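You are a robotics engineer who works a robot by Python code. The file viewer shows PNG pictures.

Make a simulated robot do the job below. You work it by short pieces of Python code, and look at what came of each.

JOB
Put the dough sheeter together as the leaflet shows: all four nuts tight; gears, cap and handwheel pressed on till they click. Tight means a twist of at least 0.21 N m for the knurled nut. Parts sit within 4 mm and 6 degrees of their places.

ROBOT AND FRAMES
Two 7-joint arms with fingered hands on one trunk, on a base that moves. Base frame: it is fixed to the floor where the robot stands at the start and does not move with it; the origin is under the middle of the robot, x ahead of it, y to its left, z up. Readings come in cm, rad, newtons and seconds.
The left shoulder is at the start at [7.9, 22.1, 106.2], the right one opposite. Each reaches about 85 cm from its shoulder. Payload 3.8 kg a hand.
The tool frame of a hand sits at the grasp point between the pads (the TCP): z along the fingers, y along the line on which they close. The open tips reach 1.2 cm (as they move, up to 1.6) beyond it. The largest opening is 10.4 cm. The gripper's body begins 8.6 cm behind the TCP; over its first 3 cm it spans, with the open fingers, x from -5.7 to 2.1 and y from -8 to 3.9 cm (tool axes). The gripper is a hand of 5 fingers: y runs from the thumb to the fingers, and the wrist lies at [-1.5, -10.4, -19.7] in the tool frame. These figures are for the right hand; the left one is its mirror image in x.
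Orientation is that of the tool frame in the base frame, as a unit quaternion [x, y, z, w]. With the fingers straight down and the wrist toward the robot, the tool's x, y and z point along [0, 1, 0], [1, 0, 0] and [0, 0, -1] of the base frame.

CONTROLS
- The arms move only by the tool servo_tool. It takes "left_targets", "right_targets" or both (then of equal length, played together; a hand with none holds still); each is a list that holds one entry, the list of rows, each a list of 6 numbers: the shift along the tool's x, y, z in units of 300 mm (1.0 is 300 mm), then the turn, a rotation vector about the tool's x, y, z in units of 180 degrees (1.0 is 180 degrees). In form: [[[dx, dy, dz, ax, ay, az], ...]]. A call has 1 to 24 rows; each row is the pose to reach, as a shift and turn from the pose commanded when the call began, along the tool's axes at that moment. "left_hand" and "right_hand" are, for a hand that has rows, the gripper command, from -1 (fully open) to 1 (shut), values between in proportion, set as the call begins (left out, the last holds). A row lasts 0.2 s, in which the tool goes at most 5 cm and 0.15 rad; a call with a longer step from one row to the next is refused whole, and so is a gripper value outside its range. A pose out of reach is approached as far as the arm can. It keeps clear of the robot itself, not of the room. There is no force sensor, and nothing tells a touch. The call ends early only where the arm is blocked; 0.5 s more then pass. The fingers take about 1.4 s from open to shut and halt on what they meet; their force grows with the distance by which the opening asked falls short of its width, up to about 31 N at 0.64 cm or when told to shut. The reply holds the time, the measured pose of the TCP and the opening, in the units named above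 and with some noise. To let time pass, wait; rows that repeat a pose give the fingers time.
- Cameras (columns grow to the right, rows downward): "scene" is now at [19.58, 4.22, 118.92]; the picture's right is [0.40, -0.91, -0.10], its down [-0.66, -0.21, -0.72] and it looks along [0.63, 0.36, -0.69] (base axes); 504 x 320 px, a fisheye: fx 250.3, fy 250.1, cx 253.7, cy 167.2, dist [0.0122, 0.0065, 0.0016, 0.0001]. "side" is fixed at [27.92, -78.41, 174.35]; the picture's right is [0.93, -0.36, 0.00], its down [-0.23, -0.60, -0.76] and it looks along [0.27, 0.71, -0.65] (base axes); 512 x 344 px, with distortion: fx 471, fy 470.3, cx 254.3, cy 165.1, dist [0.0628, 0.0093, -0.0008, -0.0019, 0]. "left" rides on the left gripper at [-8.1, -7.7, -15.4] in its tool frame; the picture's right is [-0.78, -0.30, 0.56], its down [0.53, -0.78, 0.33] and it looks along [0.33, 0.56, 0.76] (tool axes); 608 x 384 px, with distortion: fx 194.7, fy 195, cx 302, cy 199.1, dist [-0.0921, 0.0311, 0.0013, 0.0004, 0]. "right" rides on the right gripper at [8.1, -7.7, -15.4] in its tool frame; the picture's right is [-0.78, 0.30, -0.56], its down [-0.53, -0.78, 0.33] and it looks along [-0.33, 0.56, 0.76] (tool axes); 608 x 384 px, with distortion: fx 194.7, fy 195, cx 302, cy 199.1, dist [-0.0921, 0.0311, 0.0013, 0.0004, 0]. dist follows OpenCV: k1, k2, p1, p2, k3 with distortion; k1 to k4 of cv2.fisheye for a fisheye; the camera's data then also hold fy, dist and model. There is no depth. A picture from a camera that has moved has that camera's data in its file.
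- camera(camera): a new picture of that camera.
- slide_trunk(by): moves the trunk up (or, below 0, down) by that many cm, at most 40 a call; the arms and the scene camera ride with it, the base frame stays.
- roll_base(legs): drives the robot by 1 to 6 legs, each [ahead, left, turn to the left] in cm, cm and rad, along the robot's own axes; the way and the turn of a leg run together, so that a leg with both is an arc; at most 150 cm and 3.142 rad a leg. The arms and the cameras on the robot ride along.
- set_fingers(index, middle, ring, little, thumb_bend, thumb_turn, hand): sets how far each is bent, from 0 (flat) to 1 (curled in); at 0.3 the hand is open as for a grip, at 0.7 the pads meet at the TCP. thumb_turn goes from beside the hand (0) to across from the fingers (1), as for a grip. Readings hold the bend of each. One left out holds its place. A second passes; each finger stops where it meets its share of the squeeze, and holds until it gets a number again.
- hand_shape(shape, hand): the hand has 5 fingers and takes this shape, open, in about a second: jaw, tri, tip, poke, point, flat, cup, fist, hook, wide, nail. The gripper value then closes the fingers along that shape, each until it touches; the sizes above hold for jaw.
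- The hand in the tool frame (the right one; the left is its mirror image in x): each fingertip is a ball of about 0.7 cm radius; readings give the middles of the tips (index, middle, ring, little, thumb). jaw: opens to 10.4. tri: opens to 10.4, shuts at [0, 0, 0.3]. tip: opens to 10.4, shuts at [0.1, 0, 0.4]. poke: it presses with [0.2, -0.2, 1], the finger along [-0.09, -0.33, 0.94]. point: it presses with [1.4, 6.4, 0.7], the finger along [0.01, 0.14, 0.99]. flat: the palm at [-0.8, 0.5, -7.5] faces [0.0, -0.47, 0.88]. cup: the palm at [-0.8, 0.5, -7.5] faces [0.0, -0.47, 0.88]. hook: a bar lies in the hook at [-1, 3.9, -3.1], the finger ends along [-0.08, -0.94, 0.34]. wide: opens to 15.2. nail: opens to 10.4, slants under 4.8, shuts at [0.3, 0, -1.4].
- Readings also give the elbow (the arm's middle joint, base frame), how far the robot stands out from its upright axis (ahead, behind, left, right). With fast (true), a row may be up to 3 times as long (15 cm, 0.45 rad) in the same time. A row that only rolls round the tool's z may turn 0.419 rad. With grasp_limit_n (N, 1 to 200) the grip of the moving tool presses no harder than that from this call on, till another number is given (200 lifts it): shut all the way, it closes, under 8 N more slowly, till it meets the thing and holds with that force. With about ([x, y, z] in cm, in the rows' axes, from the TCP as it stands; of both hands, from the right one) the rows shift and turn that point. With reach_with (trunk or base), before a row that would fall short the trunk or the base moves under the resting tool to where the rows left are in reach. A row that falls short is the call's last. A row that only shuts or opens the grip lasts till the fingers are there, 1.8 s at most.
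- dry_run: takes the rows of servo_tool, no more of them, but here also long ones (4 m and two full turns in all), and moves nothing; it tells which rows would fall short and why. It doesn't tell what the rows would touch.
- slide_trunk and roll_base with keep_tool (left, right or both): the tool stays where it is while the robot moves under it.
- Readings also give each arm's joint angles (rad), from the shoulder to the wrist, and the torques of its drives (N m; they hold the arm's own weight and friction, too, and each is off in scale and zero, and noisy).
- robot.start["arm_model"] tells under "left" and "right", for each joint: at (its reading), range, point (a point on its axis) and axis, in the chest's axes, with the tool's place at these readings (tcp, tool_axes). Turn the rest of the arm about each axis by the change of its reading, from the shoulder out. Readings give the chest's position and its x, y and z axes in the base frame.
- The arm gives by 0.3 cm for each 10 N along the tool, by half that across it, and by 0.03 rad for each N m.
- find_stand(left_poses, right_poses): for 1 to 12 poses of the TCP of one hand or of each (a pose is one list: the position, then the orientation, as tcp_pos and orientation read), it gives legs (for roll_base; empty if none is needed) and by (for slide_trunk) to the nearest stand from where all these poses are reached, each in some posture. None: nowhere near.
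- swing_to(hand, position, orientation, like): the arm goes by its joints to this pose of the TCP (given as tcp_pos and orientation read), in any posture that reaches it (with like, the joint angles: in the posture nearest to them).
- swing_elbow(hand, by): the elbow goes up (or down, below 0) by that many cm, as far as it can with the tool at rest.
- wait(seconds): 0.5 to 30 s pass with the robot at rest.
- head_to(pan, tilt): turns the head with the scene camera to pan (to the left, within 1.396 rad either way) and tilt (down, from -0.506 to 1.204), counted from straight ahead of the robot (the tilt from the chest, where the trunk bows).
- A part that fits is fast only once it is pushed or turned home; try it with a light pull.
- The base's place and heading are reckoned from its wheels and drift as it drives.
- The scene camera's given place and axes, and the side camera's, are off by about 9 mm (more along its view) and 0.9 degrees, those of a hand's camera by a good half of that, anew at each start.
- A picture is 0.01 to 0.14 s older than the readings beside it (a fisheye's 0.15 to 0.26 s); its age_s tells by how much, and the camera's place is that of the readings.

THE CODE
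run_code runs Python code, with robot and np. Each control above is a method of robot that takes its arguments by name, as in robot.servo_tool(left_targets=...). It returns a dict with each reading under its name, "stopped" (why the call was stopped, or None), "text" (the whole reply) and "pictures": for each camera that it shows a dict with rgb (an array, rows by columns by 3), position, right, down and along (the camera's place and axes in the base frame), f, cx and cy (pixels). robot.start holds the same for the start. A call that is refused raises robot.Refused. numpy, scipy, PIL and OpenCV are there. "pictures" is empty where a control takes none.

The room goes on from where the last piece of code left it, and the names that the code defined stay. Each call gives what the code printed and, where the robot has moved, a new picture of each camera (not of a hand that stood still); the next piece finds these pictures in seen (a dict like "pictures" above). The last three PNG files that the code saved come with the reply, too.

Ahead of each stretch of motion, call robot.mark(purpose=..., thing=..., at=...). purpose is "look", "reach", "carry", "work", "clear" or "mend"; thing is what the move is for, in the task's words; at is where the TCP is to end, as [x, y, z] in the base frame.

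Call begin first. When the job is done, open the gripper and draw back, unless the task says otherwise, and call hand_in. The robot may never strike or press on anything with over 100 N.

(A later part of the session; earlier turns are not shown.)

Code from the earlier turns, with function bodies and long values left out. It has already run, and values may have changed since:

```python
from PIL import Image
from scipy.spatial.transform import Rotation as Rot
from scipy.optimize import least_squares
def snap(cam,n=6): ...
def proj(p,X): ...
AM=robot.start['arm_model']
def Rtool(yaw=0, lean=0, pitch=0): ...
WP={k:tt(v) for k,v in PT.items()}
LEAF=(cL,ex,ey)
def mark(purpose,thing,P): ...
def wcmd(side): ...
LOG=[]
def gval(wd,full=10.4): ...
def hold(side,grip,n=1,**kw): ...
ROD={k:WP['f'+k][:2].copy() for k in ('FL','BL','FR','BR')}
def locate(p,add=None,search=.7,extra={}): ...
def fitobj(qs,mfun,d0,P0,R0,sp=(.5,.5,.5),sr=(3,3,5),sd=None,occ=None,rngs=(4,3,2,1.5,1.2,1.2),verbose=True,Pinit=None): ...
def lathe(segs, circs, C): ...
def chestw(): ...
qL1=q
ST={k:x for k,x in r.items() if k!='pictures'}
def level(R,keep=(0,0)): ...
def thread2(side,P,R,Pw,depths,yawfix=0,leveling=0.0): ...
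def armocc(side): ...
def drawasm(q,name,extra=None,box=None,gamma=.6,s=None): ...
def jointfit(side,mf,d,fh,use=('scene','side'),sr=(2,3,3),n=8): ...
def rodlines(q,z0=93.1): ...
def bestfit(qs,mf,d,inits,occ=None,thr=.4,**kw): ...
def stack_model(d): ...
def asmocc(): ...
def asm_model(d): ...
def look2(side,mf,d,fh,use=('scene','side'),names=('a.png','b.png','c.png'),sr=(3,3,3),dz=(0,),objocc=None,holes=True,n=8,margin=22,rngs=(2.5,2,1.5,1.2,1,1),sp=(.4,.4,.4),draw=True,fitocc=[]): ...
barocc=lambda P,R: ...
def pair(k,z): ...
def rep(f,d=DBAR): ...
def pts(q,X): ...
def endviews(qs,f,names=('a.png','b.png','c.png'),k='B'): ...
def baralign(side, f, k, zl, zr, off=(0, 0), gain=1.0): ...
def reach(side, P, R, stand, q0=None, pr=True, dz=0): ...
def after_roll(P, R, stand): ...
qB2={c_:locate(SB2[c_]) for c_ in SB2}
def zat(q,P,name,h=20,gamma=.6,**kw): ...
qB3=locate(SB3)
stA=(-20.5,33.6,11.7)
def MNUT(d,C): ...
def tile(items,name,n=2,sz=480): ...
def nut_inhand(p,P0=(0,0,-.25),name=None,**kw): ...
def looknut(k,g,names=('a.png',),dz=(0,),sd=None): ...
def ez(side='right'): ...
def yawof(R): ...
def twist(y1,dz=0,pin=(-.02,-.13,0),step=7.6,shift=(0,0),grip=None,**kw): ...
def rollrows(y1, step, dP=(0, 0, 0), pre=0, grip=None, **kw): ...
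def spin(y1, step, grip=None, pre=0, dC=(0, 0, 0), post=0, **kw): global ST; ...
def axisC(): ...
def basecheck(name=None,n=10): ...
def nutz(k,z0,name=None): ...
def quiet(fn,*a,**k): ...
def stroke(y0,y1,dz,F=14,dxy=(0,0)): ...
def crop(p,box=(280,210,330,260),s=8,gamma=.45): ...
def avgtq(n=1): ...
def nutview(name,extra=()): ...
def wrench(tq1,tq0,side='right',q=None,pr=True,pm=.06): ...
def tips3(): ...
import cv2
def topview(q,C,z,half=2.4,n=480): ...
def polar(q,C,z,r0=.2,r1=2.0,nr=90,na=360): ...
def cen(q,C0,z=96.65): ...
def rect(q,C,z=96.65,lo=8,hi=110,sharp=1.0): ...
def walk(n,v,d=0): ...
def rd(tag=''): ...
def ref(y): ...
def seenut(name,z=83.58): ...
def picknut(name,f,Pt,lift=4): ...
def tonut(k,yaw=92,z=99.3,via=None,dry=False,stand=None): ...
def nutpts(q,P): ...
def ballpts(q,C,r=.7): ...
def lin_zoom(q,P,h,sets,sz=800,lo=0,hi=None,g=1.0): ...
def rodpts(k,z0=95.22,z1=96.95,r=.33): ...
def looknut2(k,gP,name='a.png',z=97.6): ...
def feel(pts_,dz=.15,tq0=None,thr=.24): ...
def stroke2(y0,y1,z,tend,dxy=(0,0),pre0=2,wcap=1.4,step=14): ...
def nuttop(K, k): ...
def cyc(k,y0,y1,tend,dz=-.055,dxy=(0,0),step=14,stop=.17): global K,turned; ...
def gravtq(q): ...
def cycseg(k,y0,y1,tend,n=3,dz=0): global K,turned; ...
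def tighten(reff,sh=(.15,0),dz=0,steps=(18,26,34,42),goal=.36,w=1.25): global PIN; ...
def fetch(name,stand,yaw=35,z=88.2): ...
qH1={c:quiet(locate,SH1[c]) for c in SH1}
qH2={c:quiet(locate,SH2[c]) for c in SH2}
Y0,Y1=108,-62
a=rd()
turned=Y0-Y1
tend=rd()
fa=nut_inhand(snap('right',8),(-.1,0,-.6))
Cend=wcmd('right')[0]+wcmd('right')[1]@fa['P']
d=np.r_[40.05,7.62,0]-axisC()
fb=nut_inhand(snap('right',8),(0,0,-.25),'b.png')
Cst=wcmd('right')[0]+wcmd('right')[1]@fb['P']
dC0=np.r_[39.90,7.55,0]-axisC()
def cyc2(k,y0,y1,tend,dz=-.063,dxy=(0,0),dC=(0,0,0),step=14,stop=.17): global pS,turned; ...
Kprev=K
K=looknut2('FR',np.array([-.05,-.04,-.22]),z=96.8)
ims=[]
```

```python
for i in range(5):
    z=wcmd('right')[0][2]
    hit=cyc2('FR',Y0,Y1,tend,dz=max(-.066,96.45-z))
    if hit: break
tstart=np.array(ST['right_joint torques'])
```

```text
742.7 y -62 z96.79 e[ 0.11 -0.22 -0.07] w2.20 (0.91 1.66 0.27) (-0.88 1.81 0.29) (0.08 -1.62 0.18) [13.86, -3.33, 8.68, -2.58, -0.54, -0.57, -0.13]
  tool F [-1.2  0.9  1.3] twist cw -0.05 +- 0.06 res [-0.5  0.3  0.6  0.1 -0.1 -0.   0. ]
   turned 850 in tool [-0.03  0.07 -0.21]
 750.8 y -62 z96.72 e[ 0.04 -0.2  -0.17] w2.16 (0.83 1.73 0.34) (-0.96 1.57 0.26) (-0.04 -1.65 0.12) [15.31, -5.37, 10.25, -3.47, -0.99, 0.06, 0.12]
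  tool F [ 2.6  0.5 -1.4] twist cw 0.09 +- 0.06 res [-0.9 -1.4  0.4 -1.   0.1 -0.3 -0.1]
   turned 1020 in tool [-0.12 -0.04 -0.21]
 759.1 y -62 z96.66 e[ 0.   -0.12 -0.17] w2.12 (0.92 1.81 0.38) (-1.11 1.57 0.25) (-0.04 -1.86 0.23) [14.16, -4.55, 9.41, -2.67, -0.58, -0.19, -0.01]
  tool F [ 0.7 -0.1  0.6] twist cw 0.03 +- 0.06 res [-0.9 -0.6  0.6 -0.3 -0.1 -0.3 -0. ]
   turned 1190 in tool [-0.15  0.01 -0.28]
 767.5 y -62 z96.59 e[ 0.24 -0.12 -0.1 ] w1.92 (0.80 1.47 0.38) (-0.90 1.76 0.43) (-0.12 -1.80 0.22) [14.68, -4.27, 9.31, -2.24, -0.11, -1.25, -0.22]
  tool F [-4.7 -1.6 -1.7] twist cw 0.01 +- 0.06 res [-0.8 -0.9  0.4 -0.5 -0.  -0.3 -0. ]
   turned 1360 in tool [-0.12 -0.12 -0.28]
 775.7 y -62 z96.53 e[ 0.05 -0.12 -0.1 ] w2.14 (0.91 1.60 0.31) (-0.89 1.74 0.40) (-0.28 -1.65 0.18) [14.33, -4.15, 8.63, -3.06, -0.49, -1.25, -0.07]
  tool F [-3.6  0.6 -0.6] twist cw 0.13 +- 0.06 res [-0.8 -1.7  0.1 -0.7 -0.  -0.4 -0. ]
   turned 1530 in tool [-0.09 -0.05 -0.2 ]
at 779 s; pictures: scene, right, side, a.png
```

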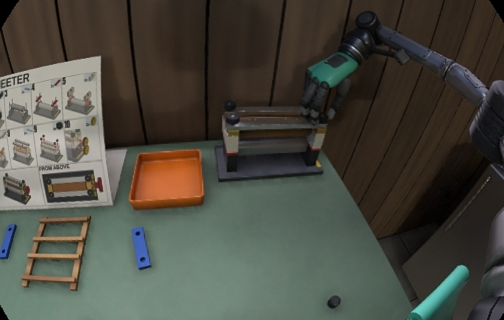

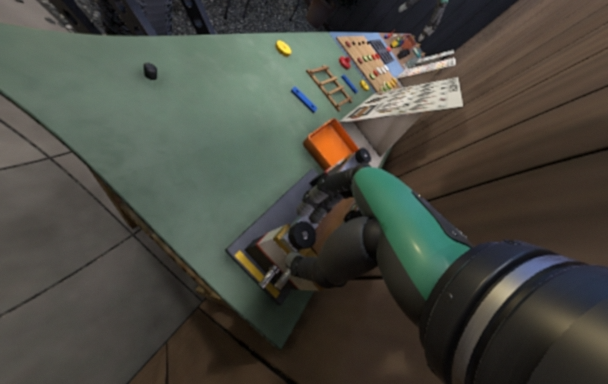

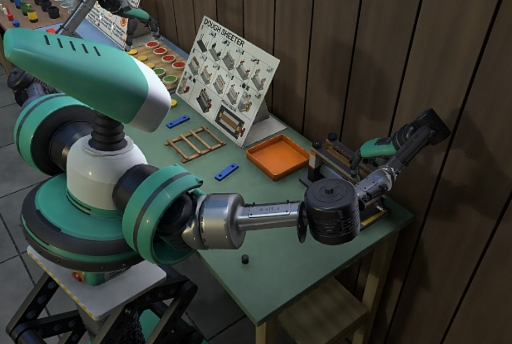

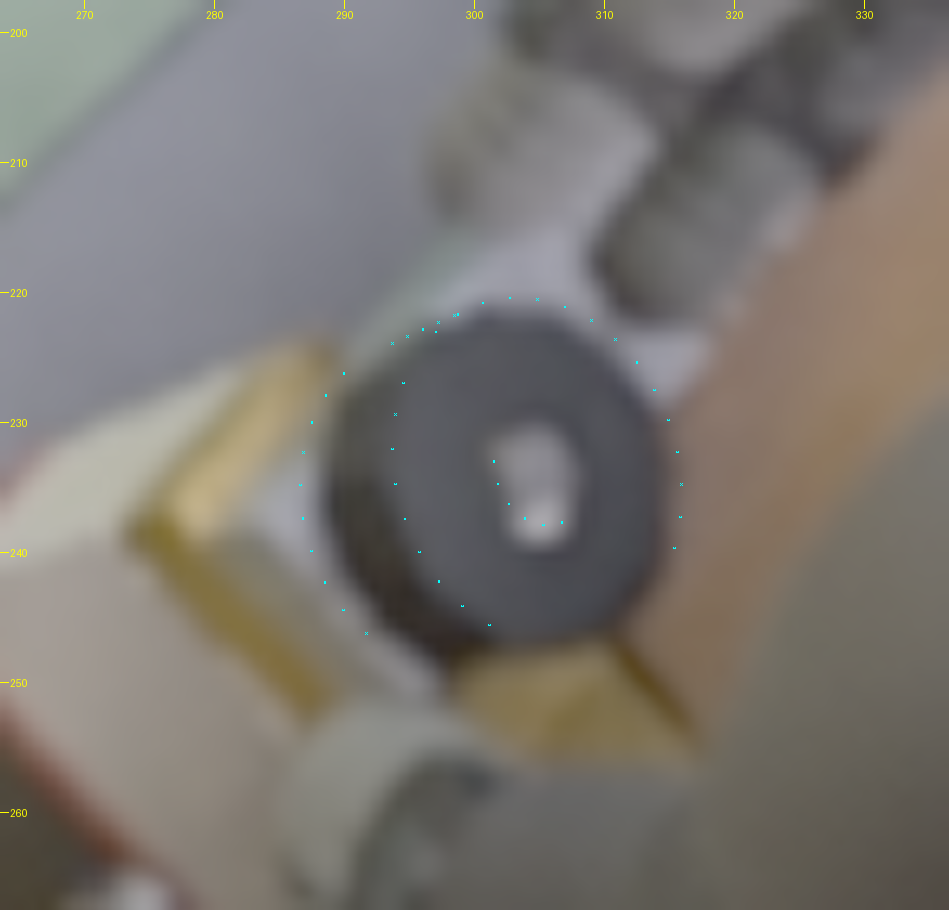

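```python
quiet(spin,62,14,grip=gval(1.4),pre=3,grasp_limit_n=14); a=rd(); turned+=46
quiet(spin,32,17,grip=gval(3.5),pre=2); tB=rd()
fa=nut_inhand(snap('right',10),(0,0,-.2),'a.png')
```

```text
781.9 y  62 z96.46 e[ 0.3   0.13 -0.18] w2.25 (0.95 1.34 0.27) (-0.75 1.89 0.31) (-0.24 -1.74 0.22) [14.67, -6.01, 11.39, -2.87, 0.19, 2.01, -0.01]
 784.3 y  32 z96.46 e[ 0.13  0.09 -0.18] w3.69 (0.84 2.38 0.28) (-0.82 2.38 0.34) (-0.11 -2.46 0.18) [11.14, -6.69, 10.33, -1.61, 0.25, 0.62, -0.03]
fit n [42] med 0.27 px dP [-0.08 -0.11 -0.01] dR [-1.8  1.9 -0. ] sd [0.05 0.05 0.1 ] [1.5 1.3 0. ] d 
 nut in tool [-0.08  0.11 -0.19] [-1.8  1.9 -0. ]
at 784 s; pictures: scene, right, side, a.png
```

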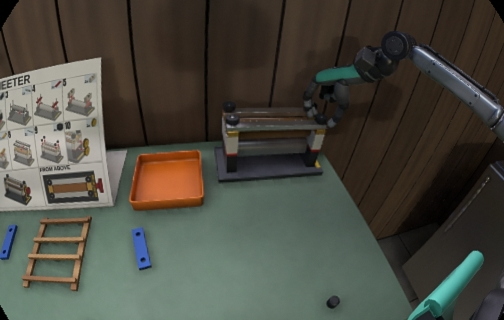

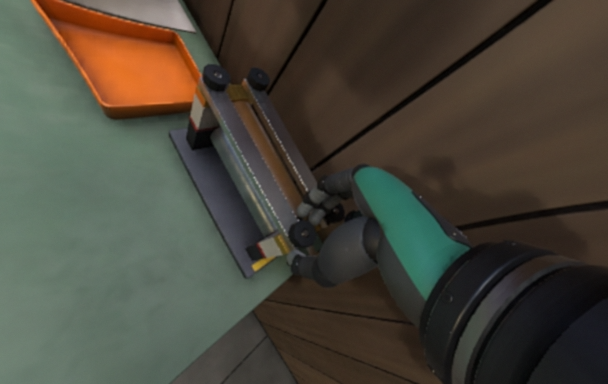

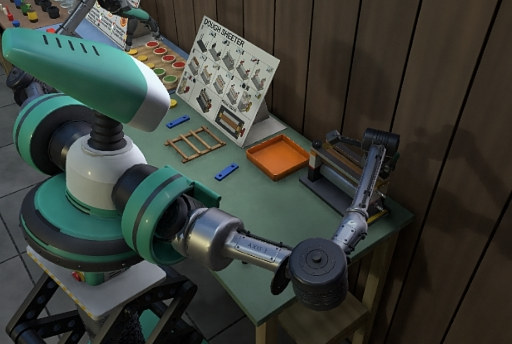

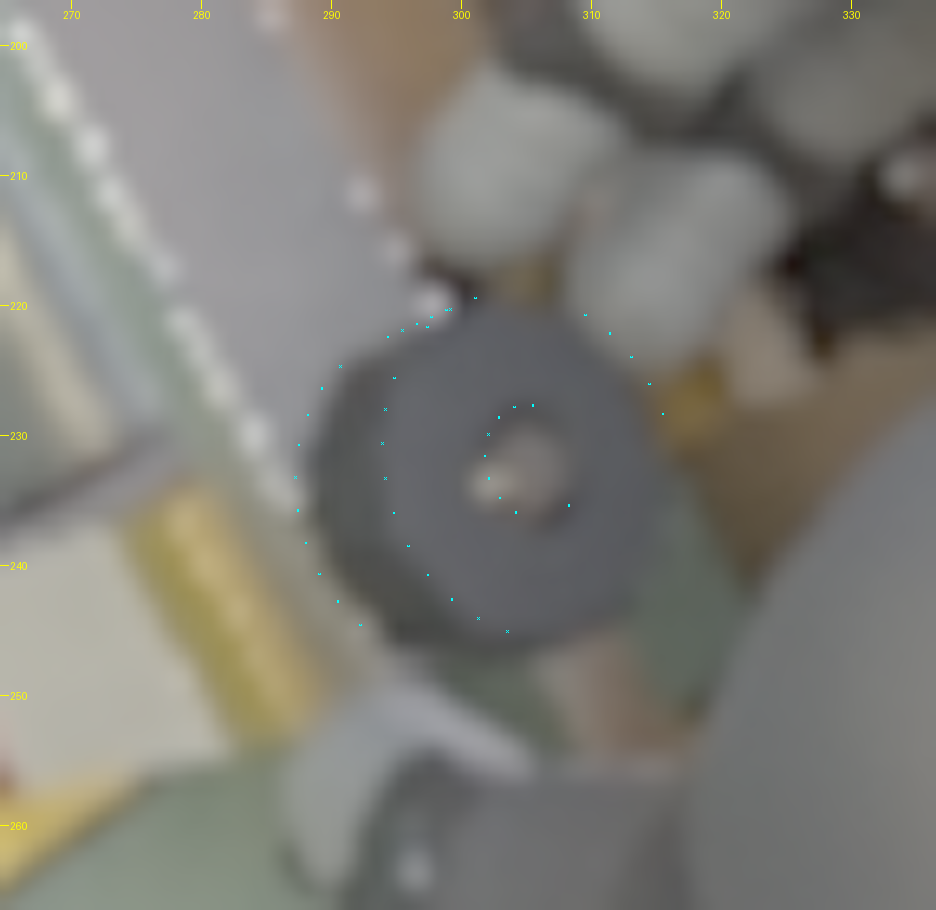

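```python
def greg(side,s):
    m=AM[side]; q=np.array(s[side+'_joint angles']); g=np.array(s['chest axes'])@np.array([0,0,-1.])
    R=np.eye(3); t=np.zeros(3); ax=[];pt=[];Rs=[]
    for i in range(7):
        a=np.array(m['axis'][i]); a=a/np.linalg.norm(a); p=np.array(m['point'][i]); ax.append(R@a); pt.append(R@p+t)
        Ri=Rot.from_rotvec(a*(q[i]-m['at'][i])).as_matrix(); t=t+R@(p-Ri@p); R=R@Ri; Rs.append(R.copy())
    Y=np.zeros((7,28))
    for j in range(7):
        w=np.cross(g,ax[j])
        for i in range(j,7):
            Y[j,4*i]=(pt[i]-pt[j])@w/100; Y[j,4*i+1:4*i+4]=Rs[i].T@w/10
    return Y
def gfit(side):
    D=[s for c,s in LOG if side+'_joint torques' in s and s[side+'_gripper_width']>2.9]; Ys=np.array([greg(side,s) for s in D]); Tq=np.array([s[side+'_joint torques'] for s in D])
    sg=np.array([.5,.5,.4,.3,.1,.1,.035]); 
    def res(x): return np.r_[(((Ys@x[:28])*x[28:35]+x[35:42]-Tq)/sg).ravel(),x[:28]/40,(x[28:35]-1)/.06,x[35:42]/(3*sg)]
    x=least_squares(res,np.r_[np.zeros(28),np.ones(7),np.zeros(7)],loss='soft_l1').x; x=least_squares(res,x,loss='cauchy',f_scale=1.5).x
    r=((Ys@x[:28])*x[28:35]+x[35:42]-Tq); print(len(D),'mad sd',(1.48*np.median(np.abs(r),0)).round(3),'scale',x[28:35].round(2),'zero',x[35:42].round(2)); return x
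GX={'right':gfit('right')}
def gref(s=None,side='right'): s=s or ST; x=GX[side]; return (greg(side,s)@x[:28])*x[28:35]+x[35:42]
def load(side='right',pr=True,**kw): return wrench(ST[side+'_joint torques'],gref(ST,side),side=side,pr=pr,**kw)
print(gref().round(2),tB)
# replay of the tightening readings
ST0=ST
for c,s in LOG:
    if (444<s['t']<450) or (549<s['t']<565) or (669<s['t']<685):
        ST=s; x=load(pr=False); print(s['t'],s['right_gripper_width'],x[:3].round(1),round(x[5],2),end=' | ')
ST=ST0
```

```text
144 mad sd [0.4   0.485 0.18  0.203 0.062 0.062 0.036] scale [1.03 1.   1.01 0.89 0.98 1.01 1.  ] zero [ 0.44  0.33  0.92 -0.76 -0.03 -0.08 -0.05]
[11.49 -6.58 10.16 -1.45  0.18  0.7  -0.03] [11.14 -6.69 10.33 -1.61  0.25  0.62 -0.03]
444.1 2.41 [-1.   2.1 -1.2] 0.02 | 445.0 2.11 [-3.1  2.  -2.1] 0.09 | 445.9 1.83 [-5.1  2.2 -3.8] 0.2 | 446.8 1.87 [-7.1  2.2 -3.1] 0.32 | 447.7 1.81 [-6.5  1.9 -3. ] 0.44 | 449.2 3.86 [-0.1 -0.1 -0.1] -0.02 | 549.6 1.83 [ 0.1  1.  -0.3] 0.04 | 550.9 1.55 [-3.9  1.  -1.6] 0.16 | 551.8 1.6 [-4.   0.4 -1.8] 0.28 | 552.7 1.63 [-3.3  0.8 -1.9] 0.21 | 553.5 1.59 [-3.7  0.5  0.7] 0.29 | 554.2 1.55 [-3.   0.4 -1. ] 0.32 | 555.7 3.53 [-0.  -0.3 -0.3] -0.03 | 560.1 3.53 [-0.1 -0.8 -1. ] 0.04 | 561.4 1.96 [ 1.7  3.1 -1.1] 0.05 | 562.7 1.84 [-2.4  3.5 -1.9] 0.21 | 563.6 1.79 [ 0.6  3.6 -1.2] 0.4 | 669.5 2.05 [-0.1 -0.5  0.1] 0.07 | 670.8 1.74 [-4.   2.8 -2.5] 0.21 | 671.7 1.72 [-4.3  0.9 -2.1] 0.32 | 672.8 1.7 [-5.  -2.  -2.9] 0.32 | 673.8 1.37 [-10.1 -10.   -3.3] 0.09 | 675.2 3.64 [0.  0.4 0.5] -0.07 | 676.6 3.62 [-0.1 -0.6 -0.6] 0.05 | 677.9 1.9 [-0.3  0.8 -2. ] -0.03 | 679.2 1.76 [-6.3  1.5 -2.5] 0.17 | 680.0 1.66 [-8.6  1.1 -1.2] 0.3 | 680.8 1.67 [-10.6   1.8  -2. ] 0.24 | 681.7 1.63 [-9.9  3.  -1.7] 0.39 | 682.6 1.5 [-15.   -8.8  -2.8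] 0.19 | 683.9 3.92 [0.2 0.5 0.7] -0.04 |
at 784 s; pictures: none, as the robot has not moved
```

```python
a=tighten(lambda y: gref(),sh=(.08,.05),dz=-.1,steps=(24,33,41,48),goal=.34,w=1.2)
```

```text
785.1 y  32 z96.36 e[ 0.2  -0.01 -0.12] w2.32 (0.80 1.60 0.31) (-0.96 1.79 0.30) (0.12 -1.50 0.20) [12.39, -6.16, 10.99, -1.7, -0.11, 1.3, -0.05]
  tool F [-1.3  2.1 -1.2] twist cw -0.01 +- 0.06 res [ 0.1  1.1  0.   0.8 -0.2  0.3  0. ]
 786.4 y   8 z96.36 e[ 0.46 -0.12 -0.22] w1.71 (0.78 1.25 0.24) (-0.62 1.84 0.38) (-0.64 -1.67 0.27) [11.74, -5.34, 10.41, -3.73, -1.43, 0.6, 0.02]
  tool F [-4.1  3.6 -0.2] twist cw 0.20 +- 0.06 res [-0.2 -0.5  0.2  0.3 -0.3 -0.2  0. ]
at 786 s; pictures: scene, right, side
```

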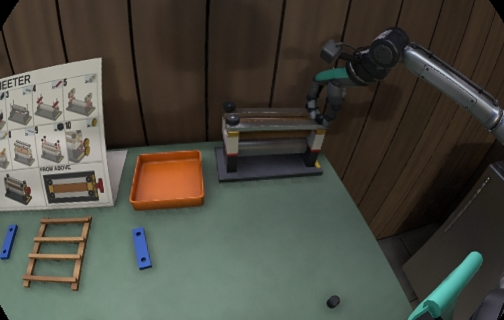

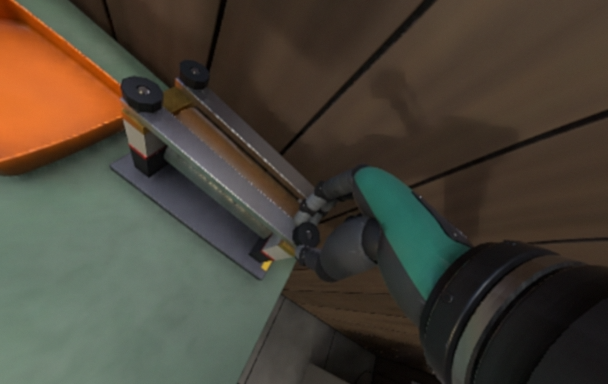

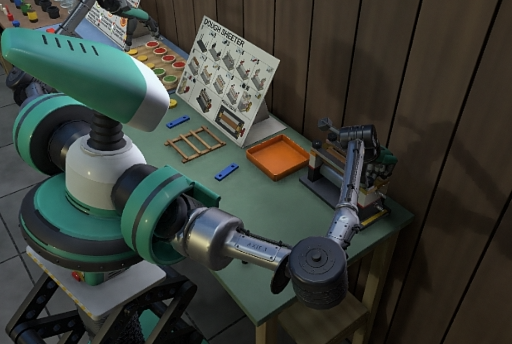

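```python
PIN=np.array([-.25,0,0])
for y in (-1,-9,-17):
    quiet(spin,y,9); a=rd(); x=load()
    if x[5]>.35 or abs(ST['right_fingertips'][4][0])>.85: break
```

```text
787.3 y  -1 z96.36 e[ 0.28 -0.2  -0.09] w1.73 (0.90 1.45 0.35) (-1.06 1.68 0.38) (-0.08 -1.61 0.20) [11.85, -5.64, 10.52, -3.06, -1.21, 0.55, 0.14]
  tool F [-1.9  3.2 -0.6] twist cw 0.25 +- 0.06 res [-0.4 -0.6  0.2  0.4 -0.4 -0.2  0. ]
 788.2 y  -9 z96.36 e[ 0.3  -0.25 -0.1 ] w1.70 (1.05 1.43 0.29) (-0.95 1.77 0.41) (-0.22 -1.65 0.19) [13.31, -5.65, 11.33, -3.6, -1.71, 0.71, 0.31]
  tool F [-1.1  5.1 -2.6] twist cw 0.38 +- 0.06 res [-0.2 -0.7 -0.   0.6 -0.6 -0.3  0.1]
at 788 s; pictures: scene, right, side
```

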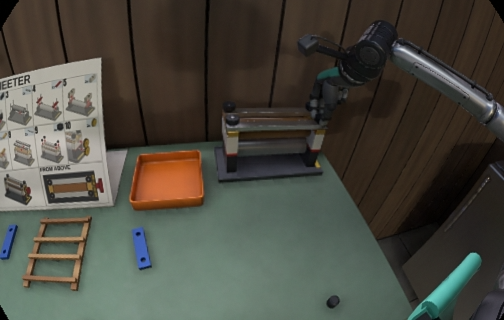

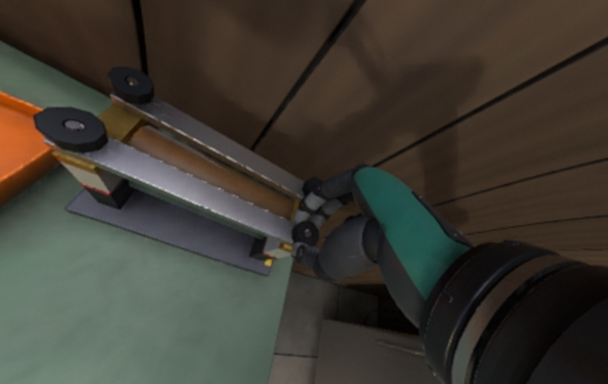

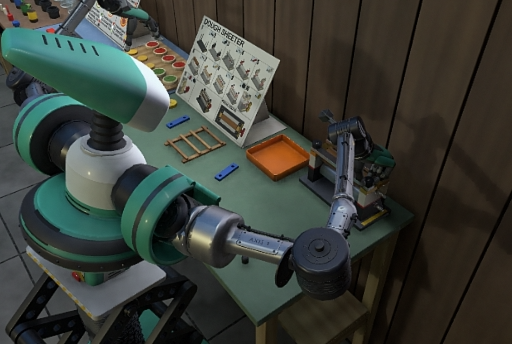

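```python
quiet(spin,-15,9); a=rd(); x=load()
mark('clear','front-right knurled nut',wcmd('right')[0]+[0,0,3.5])
quiet(hold,'right',gval(3.8)); rd(); load()
```

```text
789.0 y -15 z96.36 e[ 0.39 -0.24 -0.1 ] w1.71 (1.04 1.27 0.27) (-0.95 1.77 0.41) (-0.22 -1.65 0.19) [13.32, -5.23, 11.27, -4.07, -1.83, 0.53, 0.31]
  tool F [-1.   5.5 -2.3] twist cw 0.37 +- 0.06 res [-0.4 -0.1  0.3  0.3 -0.2 -0.1  0. ]
 790.5 y -15 z96.36 e[ 0.23  0.03 -0.05] w3.78 (0.92 2.60 0.34) (-0.82 2.63 0.41) (-0.01 -2.72 0.30) [12.25, -6.01, 9.81, -1.86, -0.5, 0.32, -0.05]
  tool F [ 0.  -0.2 -0.3] twist cw -0.02 +- 0.06 res [ 0.2 -0.4 -0.3 -0.1 -0.  -0.1 -0. ]
at 790 s; pictures: scene, right, side
```

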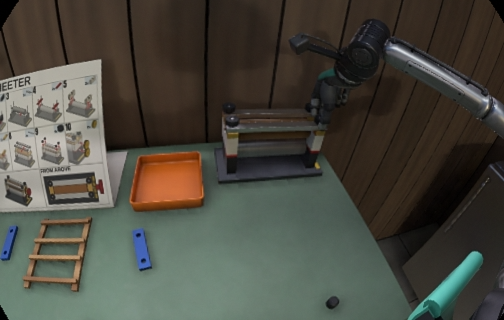

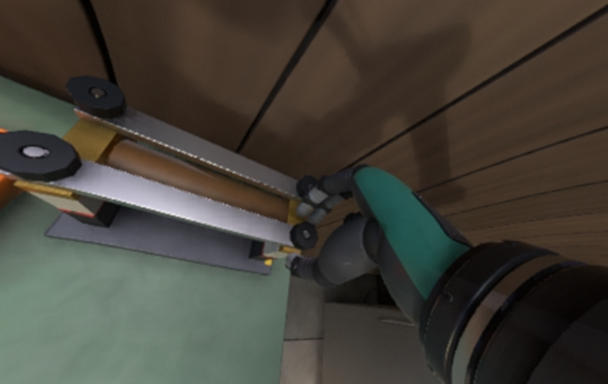

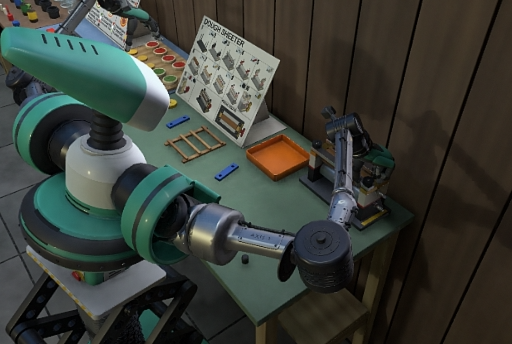

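```python
SL=snap('left',20); qL2=quiet(locate,SL)
def lv(q,c,hx,hy,res): return np.clip(rect(q,LEAF[0]+c[0]*LEAF[1]+c[1]*LEAF[2],LEAF[1],LEAF[2],hx,hy,res)[0]*1.2,0,255).astype(np.uint8)
a1=lv(qL2,(0,7),21.5,8.5,.03); a2=lv(qH1['right'],(0,7),21.5,8.5,.03); a3=lv(qL1['right'],(0,7),21.5,8.5,.03)
Image.fromarray(np.vstack([a1,a2,a3])).save('a.png')
tile([(qH1['right'],WP['H']-[0,0,1],26,.7),(qB3,WP['H']-[0,0,1],40,.7),(qL2,WP['H']-[0,0,1],26,.7),(qH1['left'],WP['H']-[0,0,1],44,.7),(qL2,WP['G2'],18,.7),(qH1['scene'],WP['G1'],18,.7)],'b.png',n=3,sz=520)
```

```text
at 790 s; pictures: a.png, t.png, b.png
```

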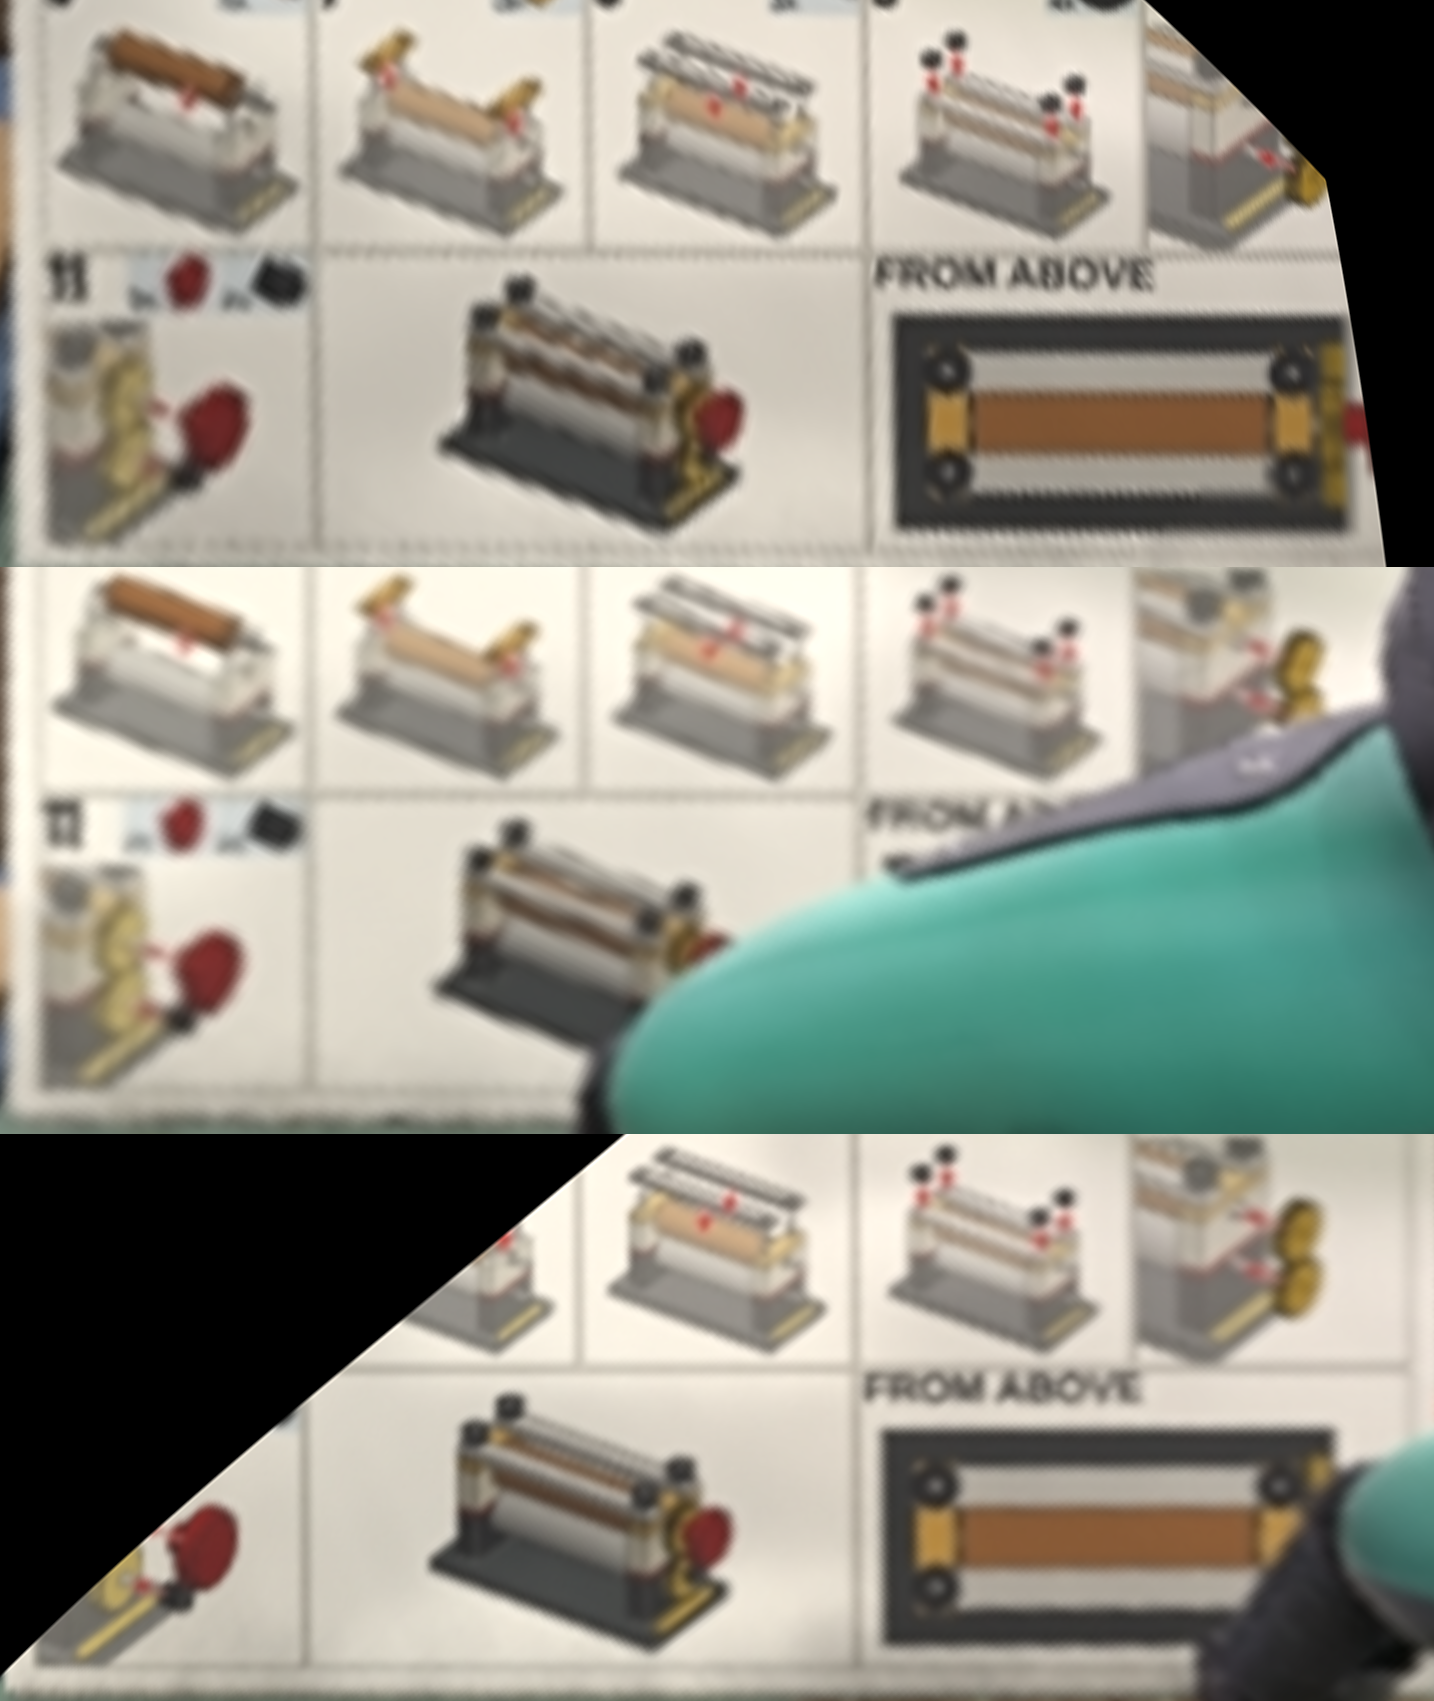

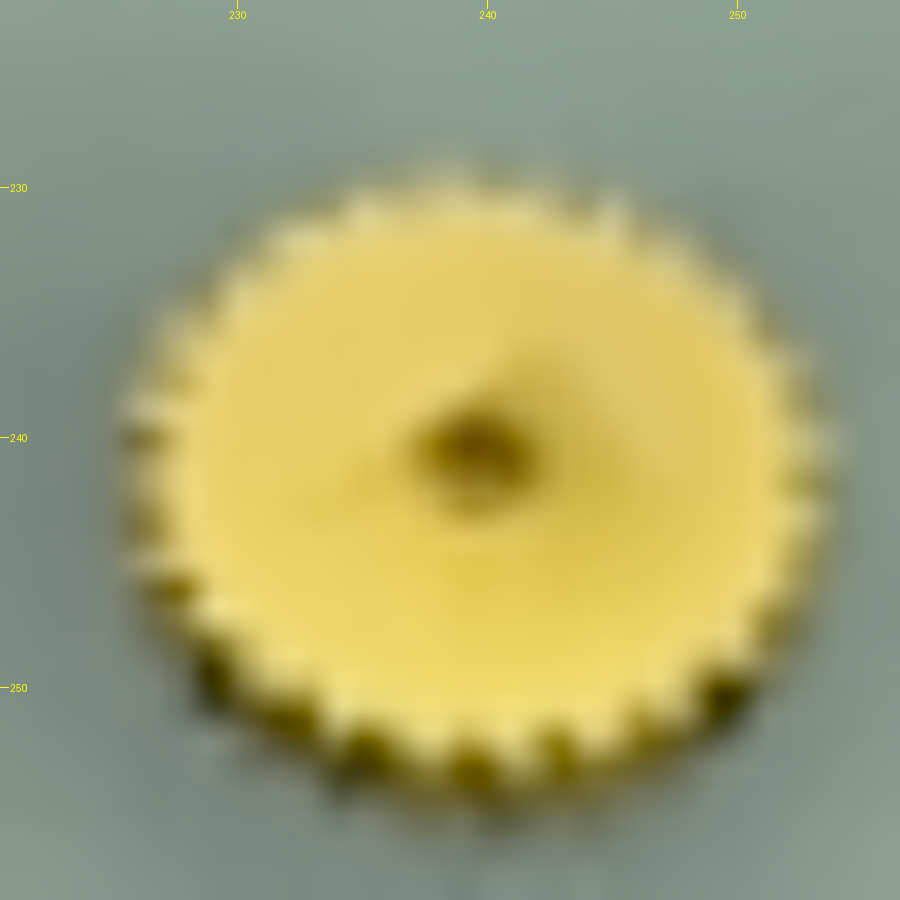

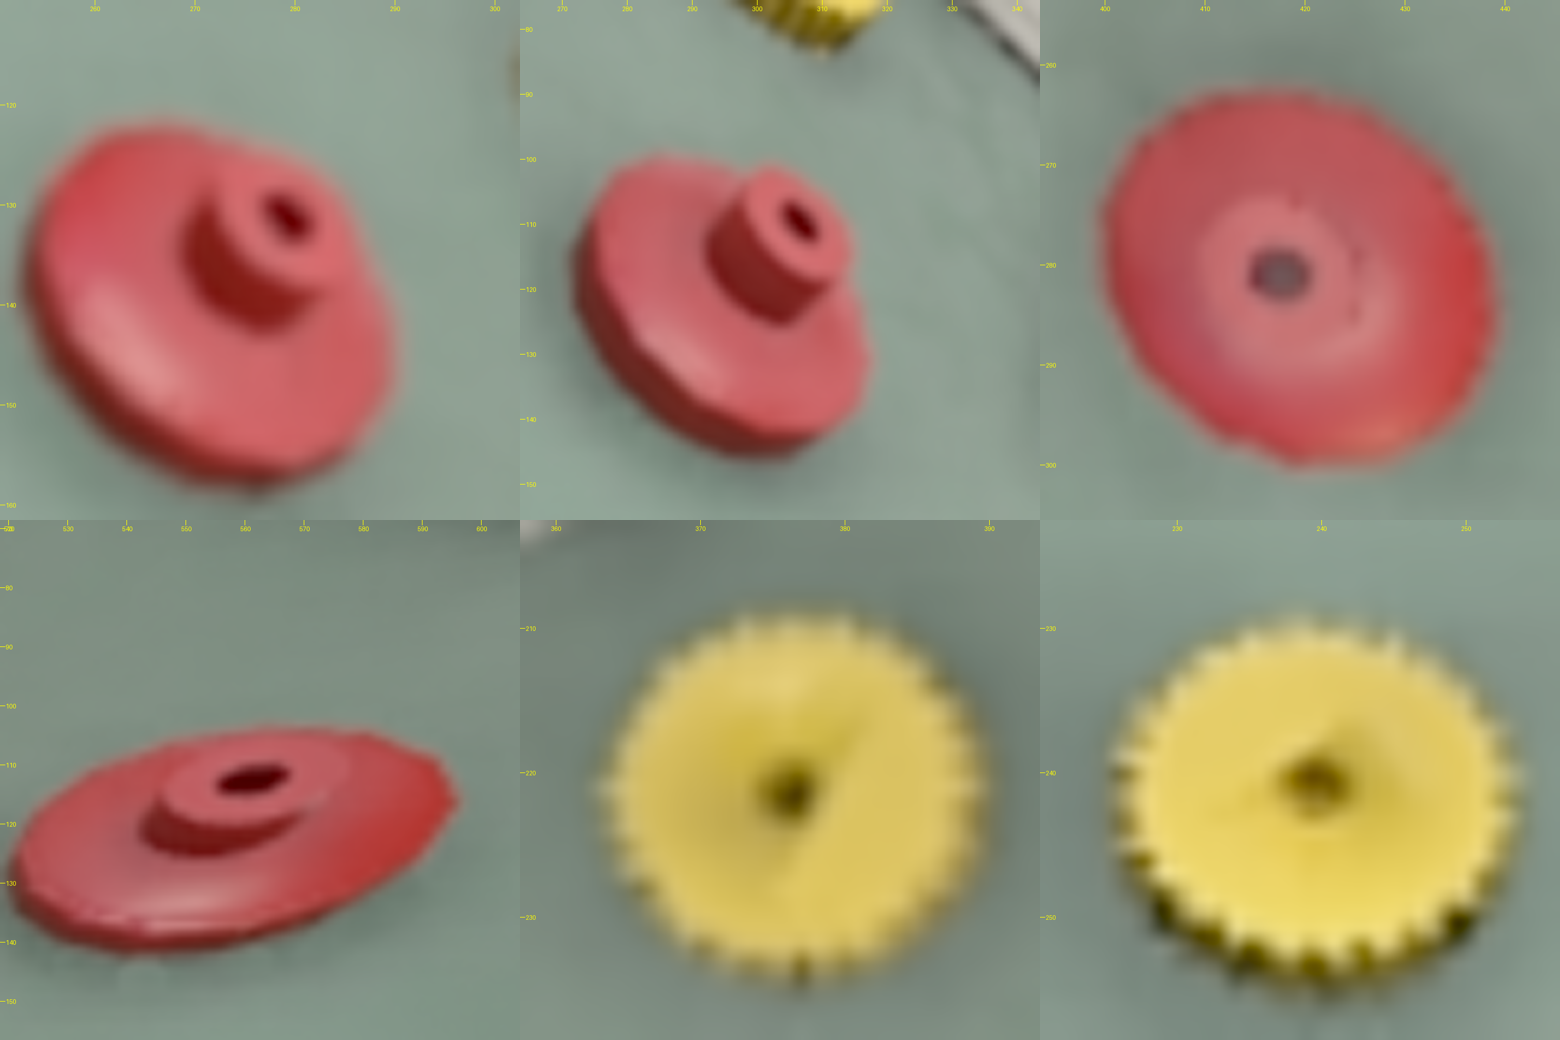

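```python
def tv(q,P,half=3.4,n=500,g=.8):
    im=topview(q,P,P[2],half,n); im=(np.clip(im/np.percentile(im,99),0,1)**g*255).astype(np.uint8).copy(); s=n/(2*half)
    for r_ in (2.0,2.5,3.0): cv2.circle(im,(n//2,n//2),int(r_*s),(0,255,255),1)
    return im
Image.fromarray(np.hstack([tv(qH1['scene'],WP['G1']),tv(qL2,WP['G2']),tv(qB3,WP['G2'])])).save('a.png')
def MH(d,C):
    rh,hh,R_,t,r0=d   # hub radius, hub height, disc radius, disc thickness, hole; origin: hub's top
    return lathe([(rh,-hh,0,5),(R_,-hh-t,-hh,3)],[(rh,0,1,24,1),(r0,0,1,12,0),(rh,-hh,-1,24,1),(R_,-hh,1,48,1),(R_,-hh-t,-1,48,1)],C)
MH.vd=True
qsH=[qH1['right'],qH2['right'],qB3,qB2['right'],qL2,qH1['left'],qH1['scene']]
fH=fitobj(qsH,MH,[1.1,1.7,2.8,1.2,.42],WP['H'],np.eye(3),sp=(.3,.3,.3),sr=(.01,.01,.01),sd=[.2,.4,.3,.4,.1])
ims=[lin_zoom(q_,WP['H']-[0,0,1],h,[(X_,(0,255,255))],sz=500,g=.8) for q_,h,X_ in zip(qsH,(24,24,34,26,24,44),fH['Xs'])]
Image.fromarray(np.vstack([np.hstack(ims[:3]),np.hstack(ims[3:6])])).save('b.png'); print(fH['P'])
```

```text
fit n [118, 113, 115, 115, 92, 71, 127] med 0.26 px dP [ 0.03  0.34 -0.16] dR [ 0. -0. -0.] sd [0.01 0.   0.01] [0. 0. 0.] d [1.08 1.74 2.8  1.13 0.41]
[15.34  85.713 85.126]
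at 790 s; pictures: a.png, b.png
```

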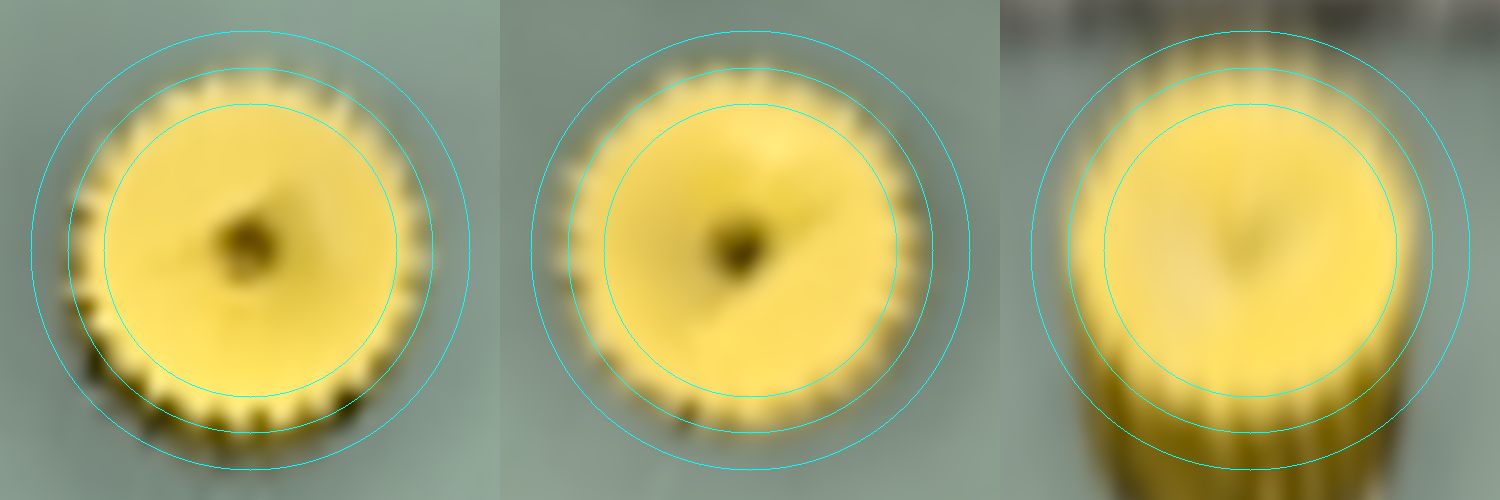

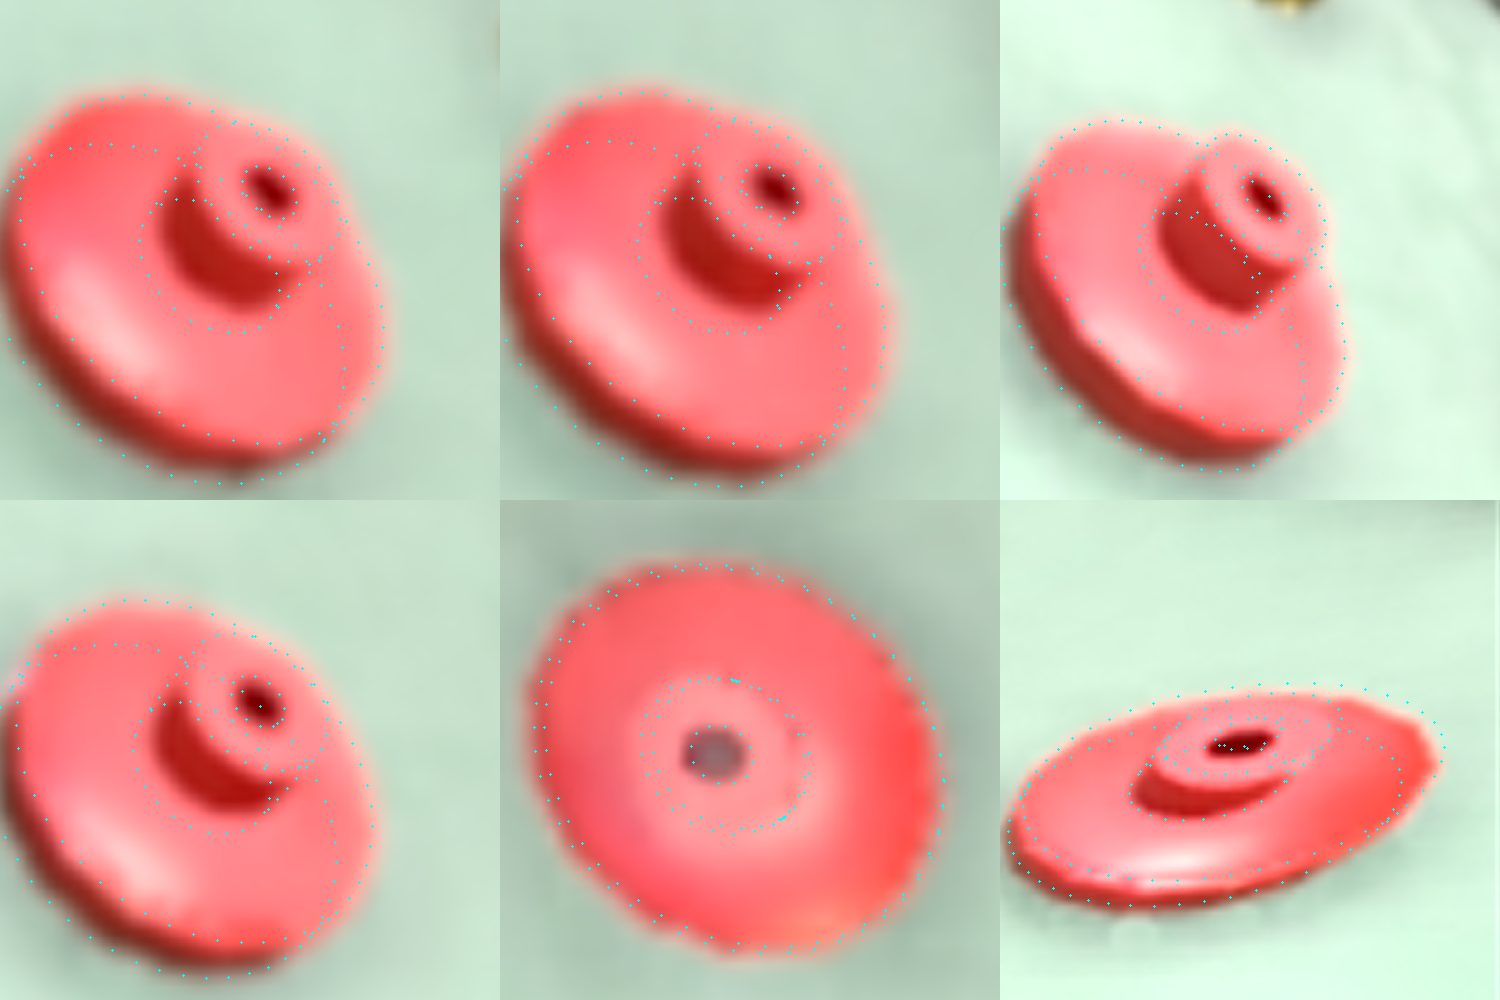

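```python
Sx={c:snap(c,8) for c in ('scene','right','side')}; qx={c:quiet(locate,Sx[c]) for c in Sx}
def big(q,s=2,g=.6,marks=[]):
    im=(np.clip(q['f32']/255,0,1)**g*255).astype(np.uint8); im=cv2.resize(im,None,fx=s,fy=s,interpolation=cv2.INTER_CUBIC)
    for X,col in marks:
        for x_,y_ in proj(q,X): 
            if np.isfinite(x_) and abs(x_)<2000 and abs(y_)<2000: cv2.circle(im,(int((x_+.5)*s),int((y_+.5)*s)),2,col,-1)
    return im
gr=np.array([[u,v,0] for u in (55,) for v in np.arange(-120,1,10)]+[[55,v,z] for v in (0,-20,-40,-60) for z in np.arange(0,101,10)],float)
Image.fromarray(np.vstack([big(qx['scene'],marks=[(gr,(0,255,255))]),big(qH1['scene'],marks=[(gr,(0,255,255))])])).save('a.png')
Image.fromarray(big(qx['right'],marks=[(gr,(0,255,255))])).save('b.png')
print(ST['trunk travel left (down, up)'],chestw()[0].round(1))
def Rpress(roll=0): return Rtool(0,90)@Rot.from_euler('z',roll,degrees=True).as_matrix()
print(Rpress(-15).round(2))
for dz in (0,-8,-15):
  for roll_ in (0,-15,-30):
    print(dz,roll_,end=' '); reach('right',np.array([43,4.5,87.6]),Rpress(roll_),stA,dz=dz)
```

```text
[-16.4, 29.2] [-17.3  34.8 109. ]
[[-0.26  0.97  0.  ]
 [ 0.    0.    1.  ]
 [ 0.97  0.26 -0.  ]]
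0 0 (-20.5, 33.6, 11.7) [43.   4.5 87.6] err 0.0 0.0 d 55 [ 0.42  0.65  0.38  1.17  2.04 -1.26  0.07] elbow [ 2. -3. 86.]
0 -15 (-20.5, 33.6, 11.7) [43.   4.5 87.6] err 0.0 0.0 d 57 [ 0.49  0.61  0.38  1.05  2.17 -1.32 -0.26] elbow [ 3. -2. 86.]
0 -30 (-20.5, 33.6, 11.7) [43.   4.5 87.6] err 18.7 0.35 d 55 [ 2.97  2.22 -2.57  1.14  2.79 -1.22 -0.71] elbow [ -8. -11.  92.]
-8 0 (-20.5, 33.6, 11.7) [43.   4.5 87.6] err 0.0 0.0 d 52 [ 0.31  0.96  0.21  1.34  2.4  -1.04  0.14] elbow [ 0. -9. 84.]
-8 -15 (-20.5, 33.6, 11.7) [43.   4.5 87.6] err 0.0 0.0 d 54 [ 0.44  0.72  0.36  1.26  2.23 -1.2  -0.07] elbow [ 2. -5. 80.]
-8 -30 (-20.5, 33.6, 11.7) [43.   4.5 87.6] err 0.0 0.0 d 56 [ 0.57  0.58  0.46  1.13  2.17 -1.37 -0.33] elbow [ 5. -1. 79.]
-15 0 (-20.5, 33.6, 11.7) [43.   4.5 87.6] err 9.0 0.45 d 52 [ 1.33  1.55 -1.3   1.36  2.86 -0.93 -0.23] elbow [  0. -14.  92.]
-15 -15 (-20.5, 33.6, 11.7) [43.   4.5 87.6] err 0.1 0.0 d 52 [ 0.32  1.18  0.06  1.36  2.86 -0.95 -0.24] elbow [  1. -12.  82.]
-15 -30 (-20.5, 33.6, 11.7) [43.   4.5 87.6] err 0.0 0.0 d 54 [ 0.55  0.72  0.38  1.27  2.3  -1.23 -0.21] elbow [ 4. -4. 74.]
at 790 s; pictures: a.png, b.png
```

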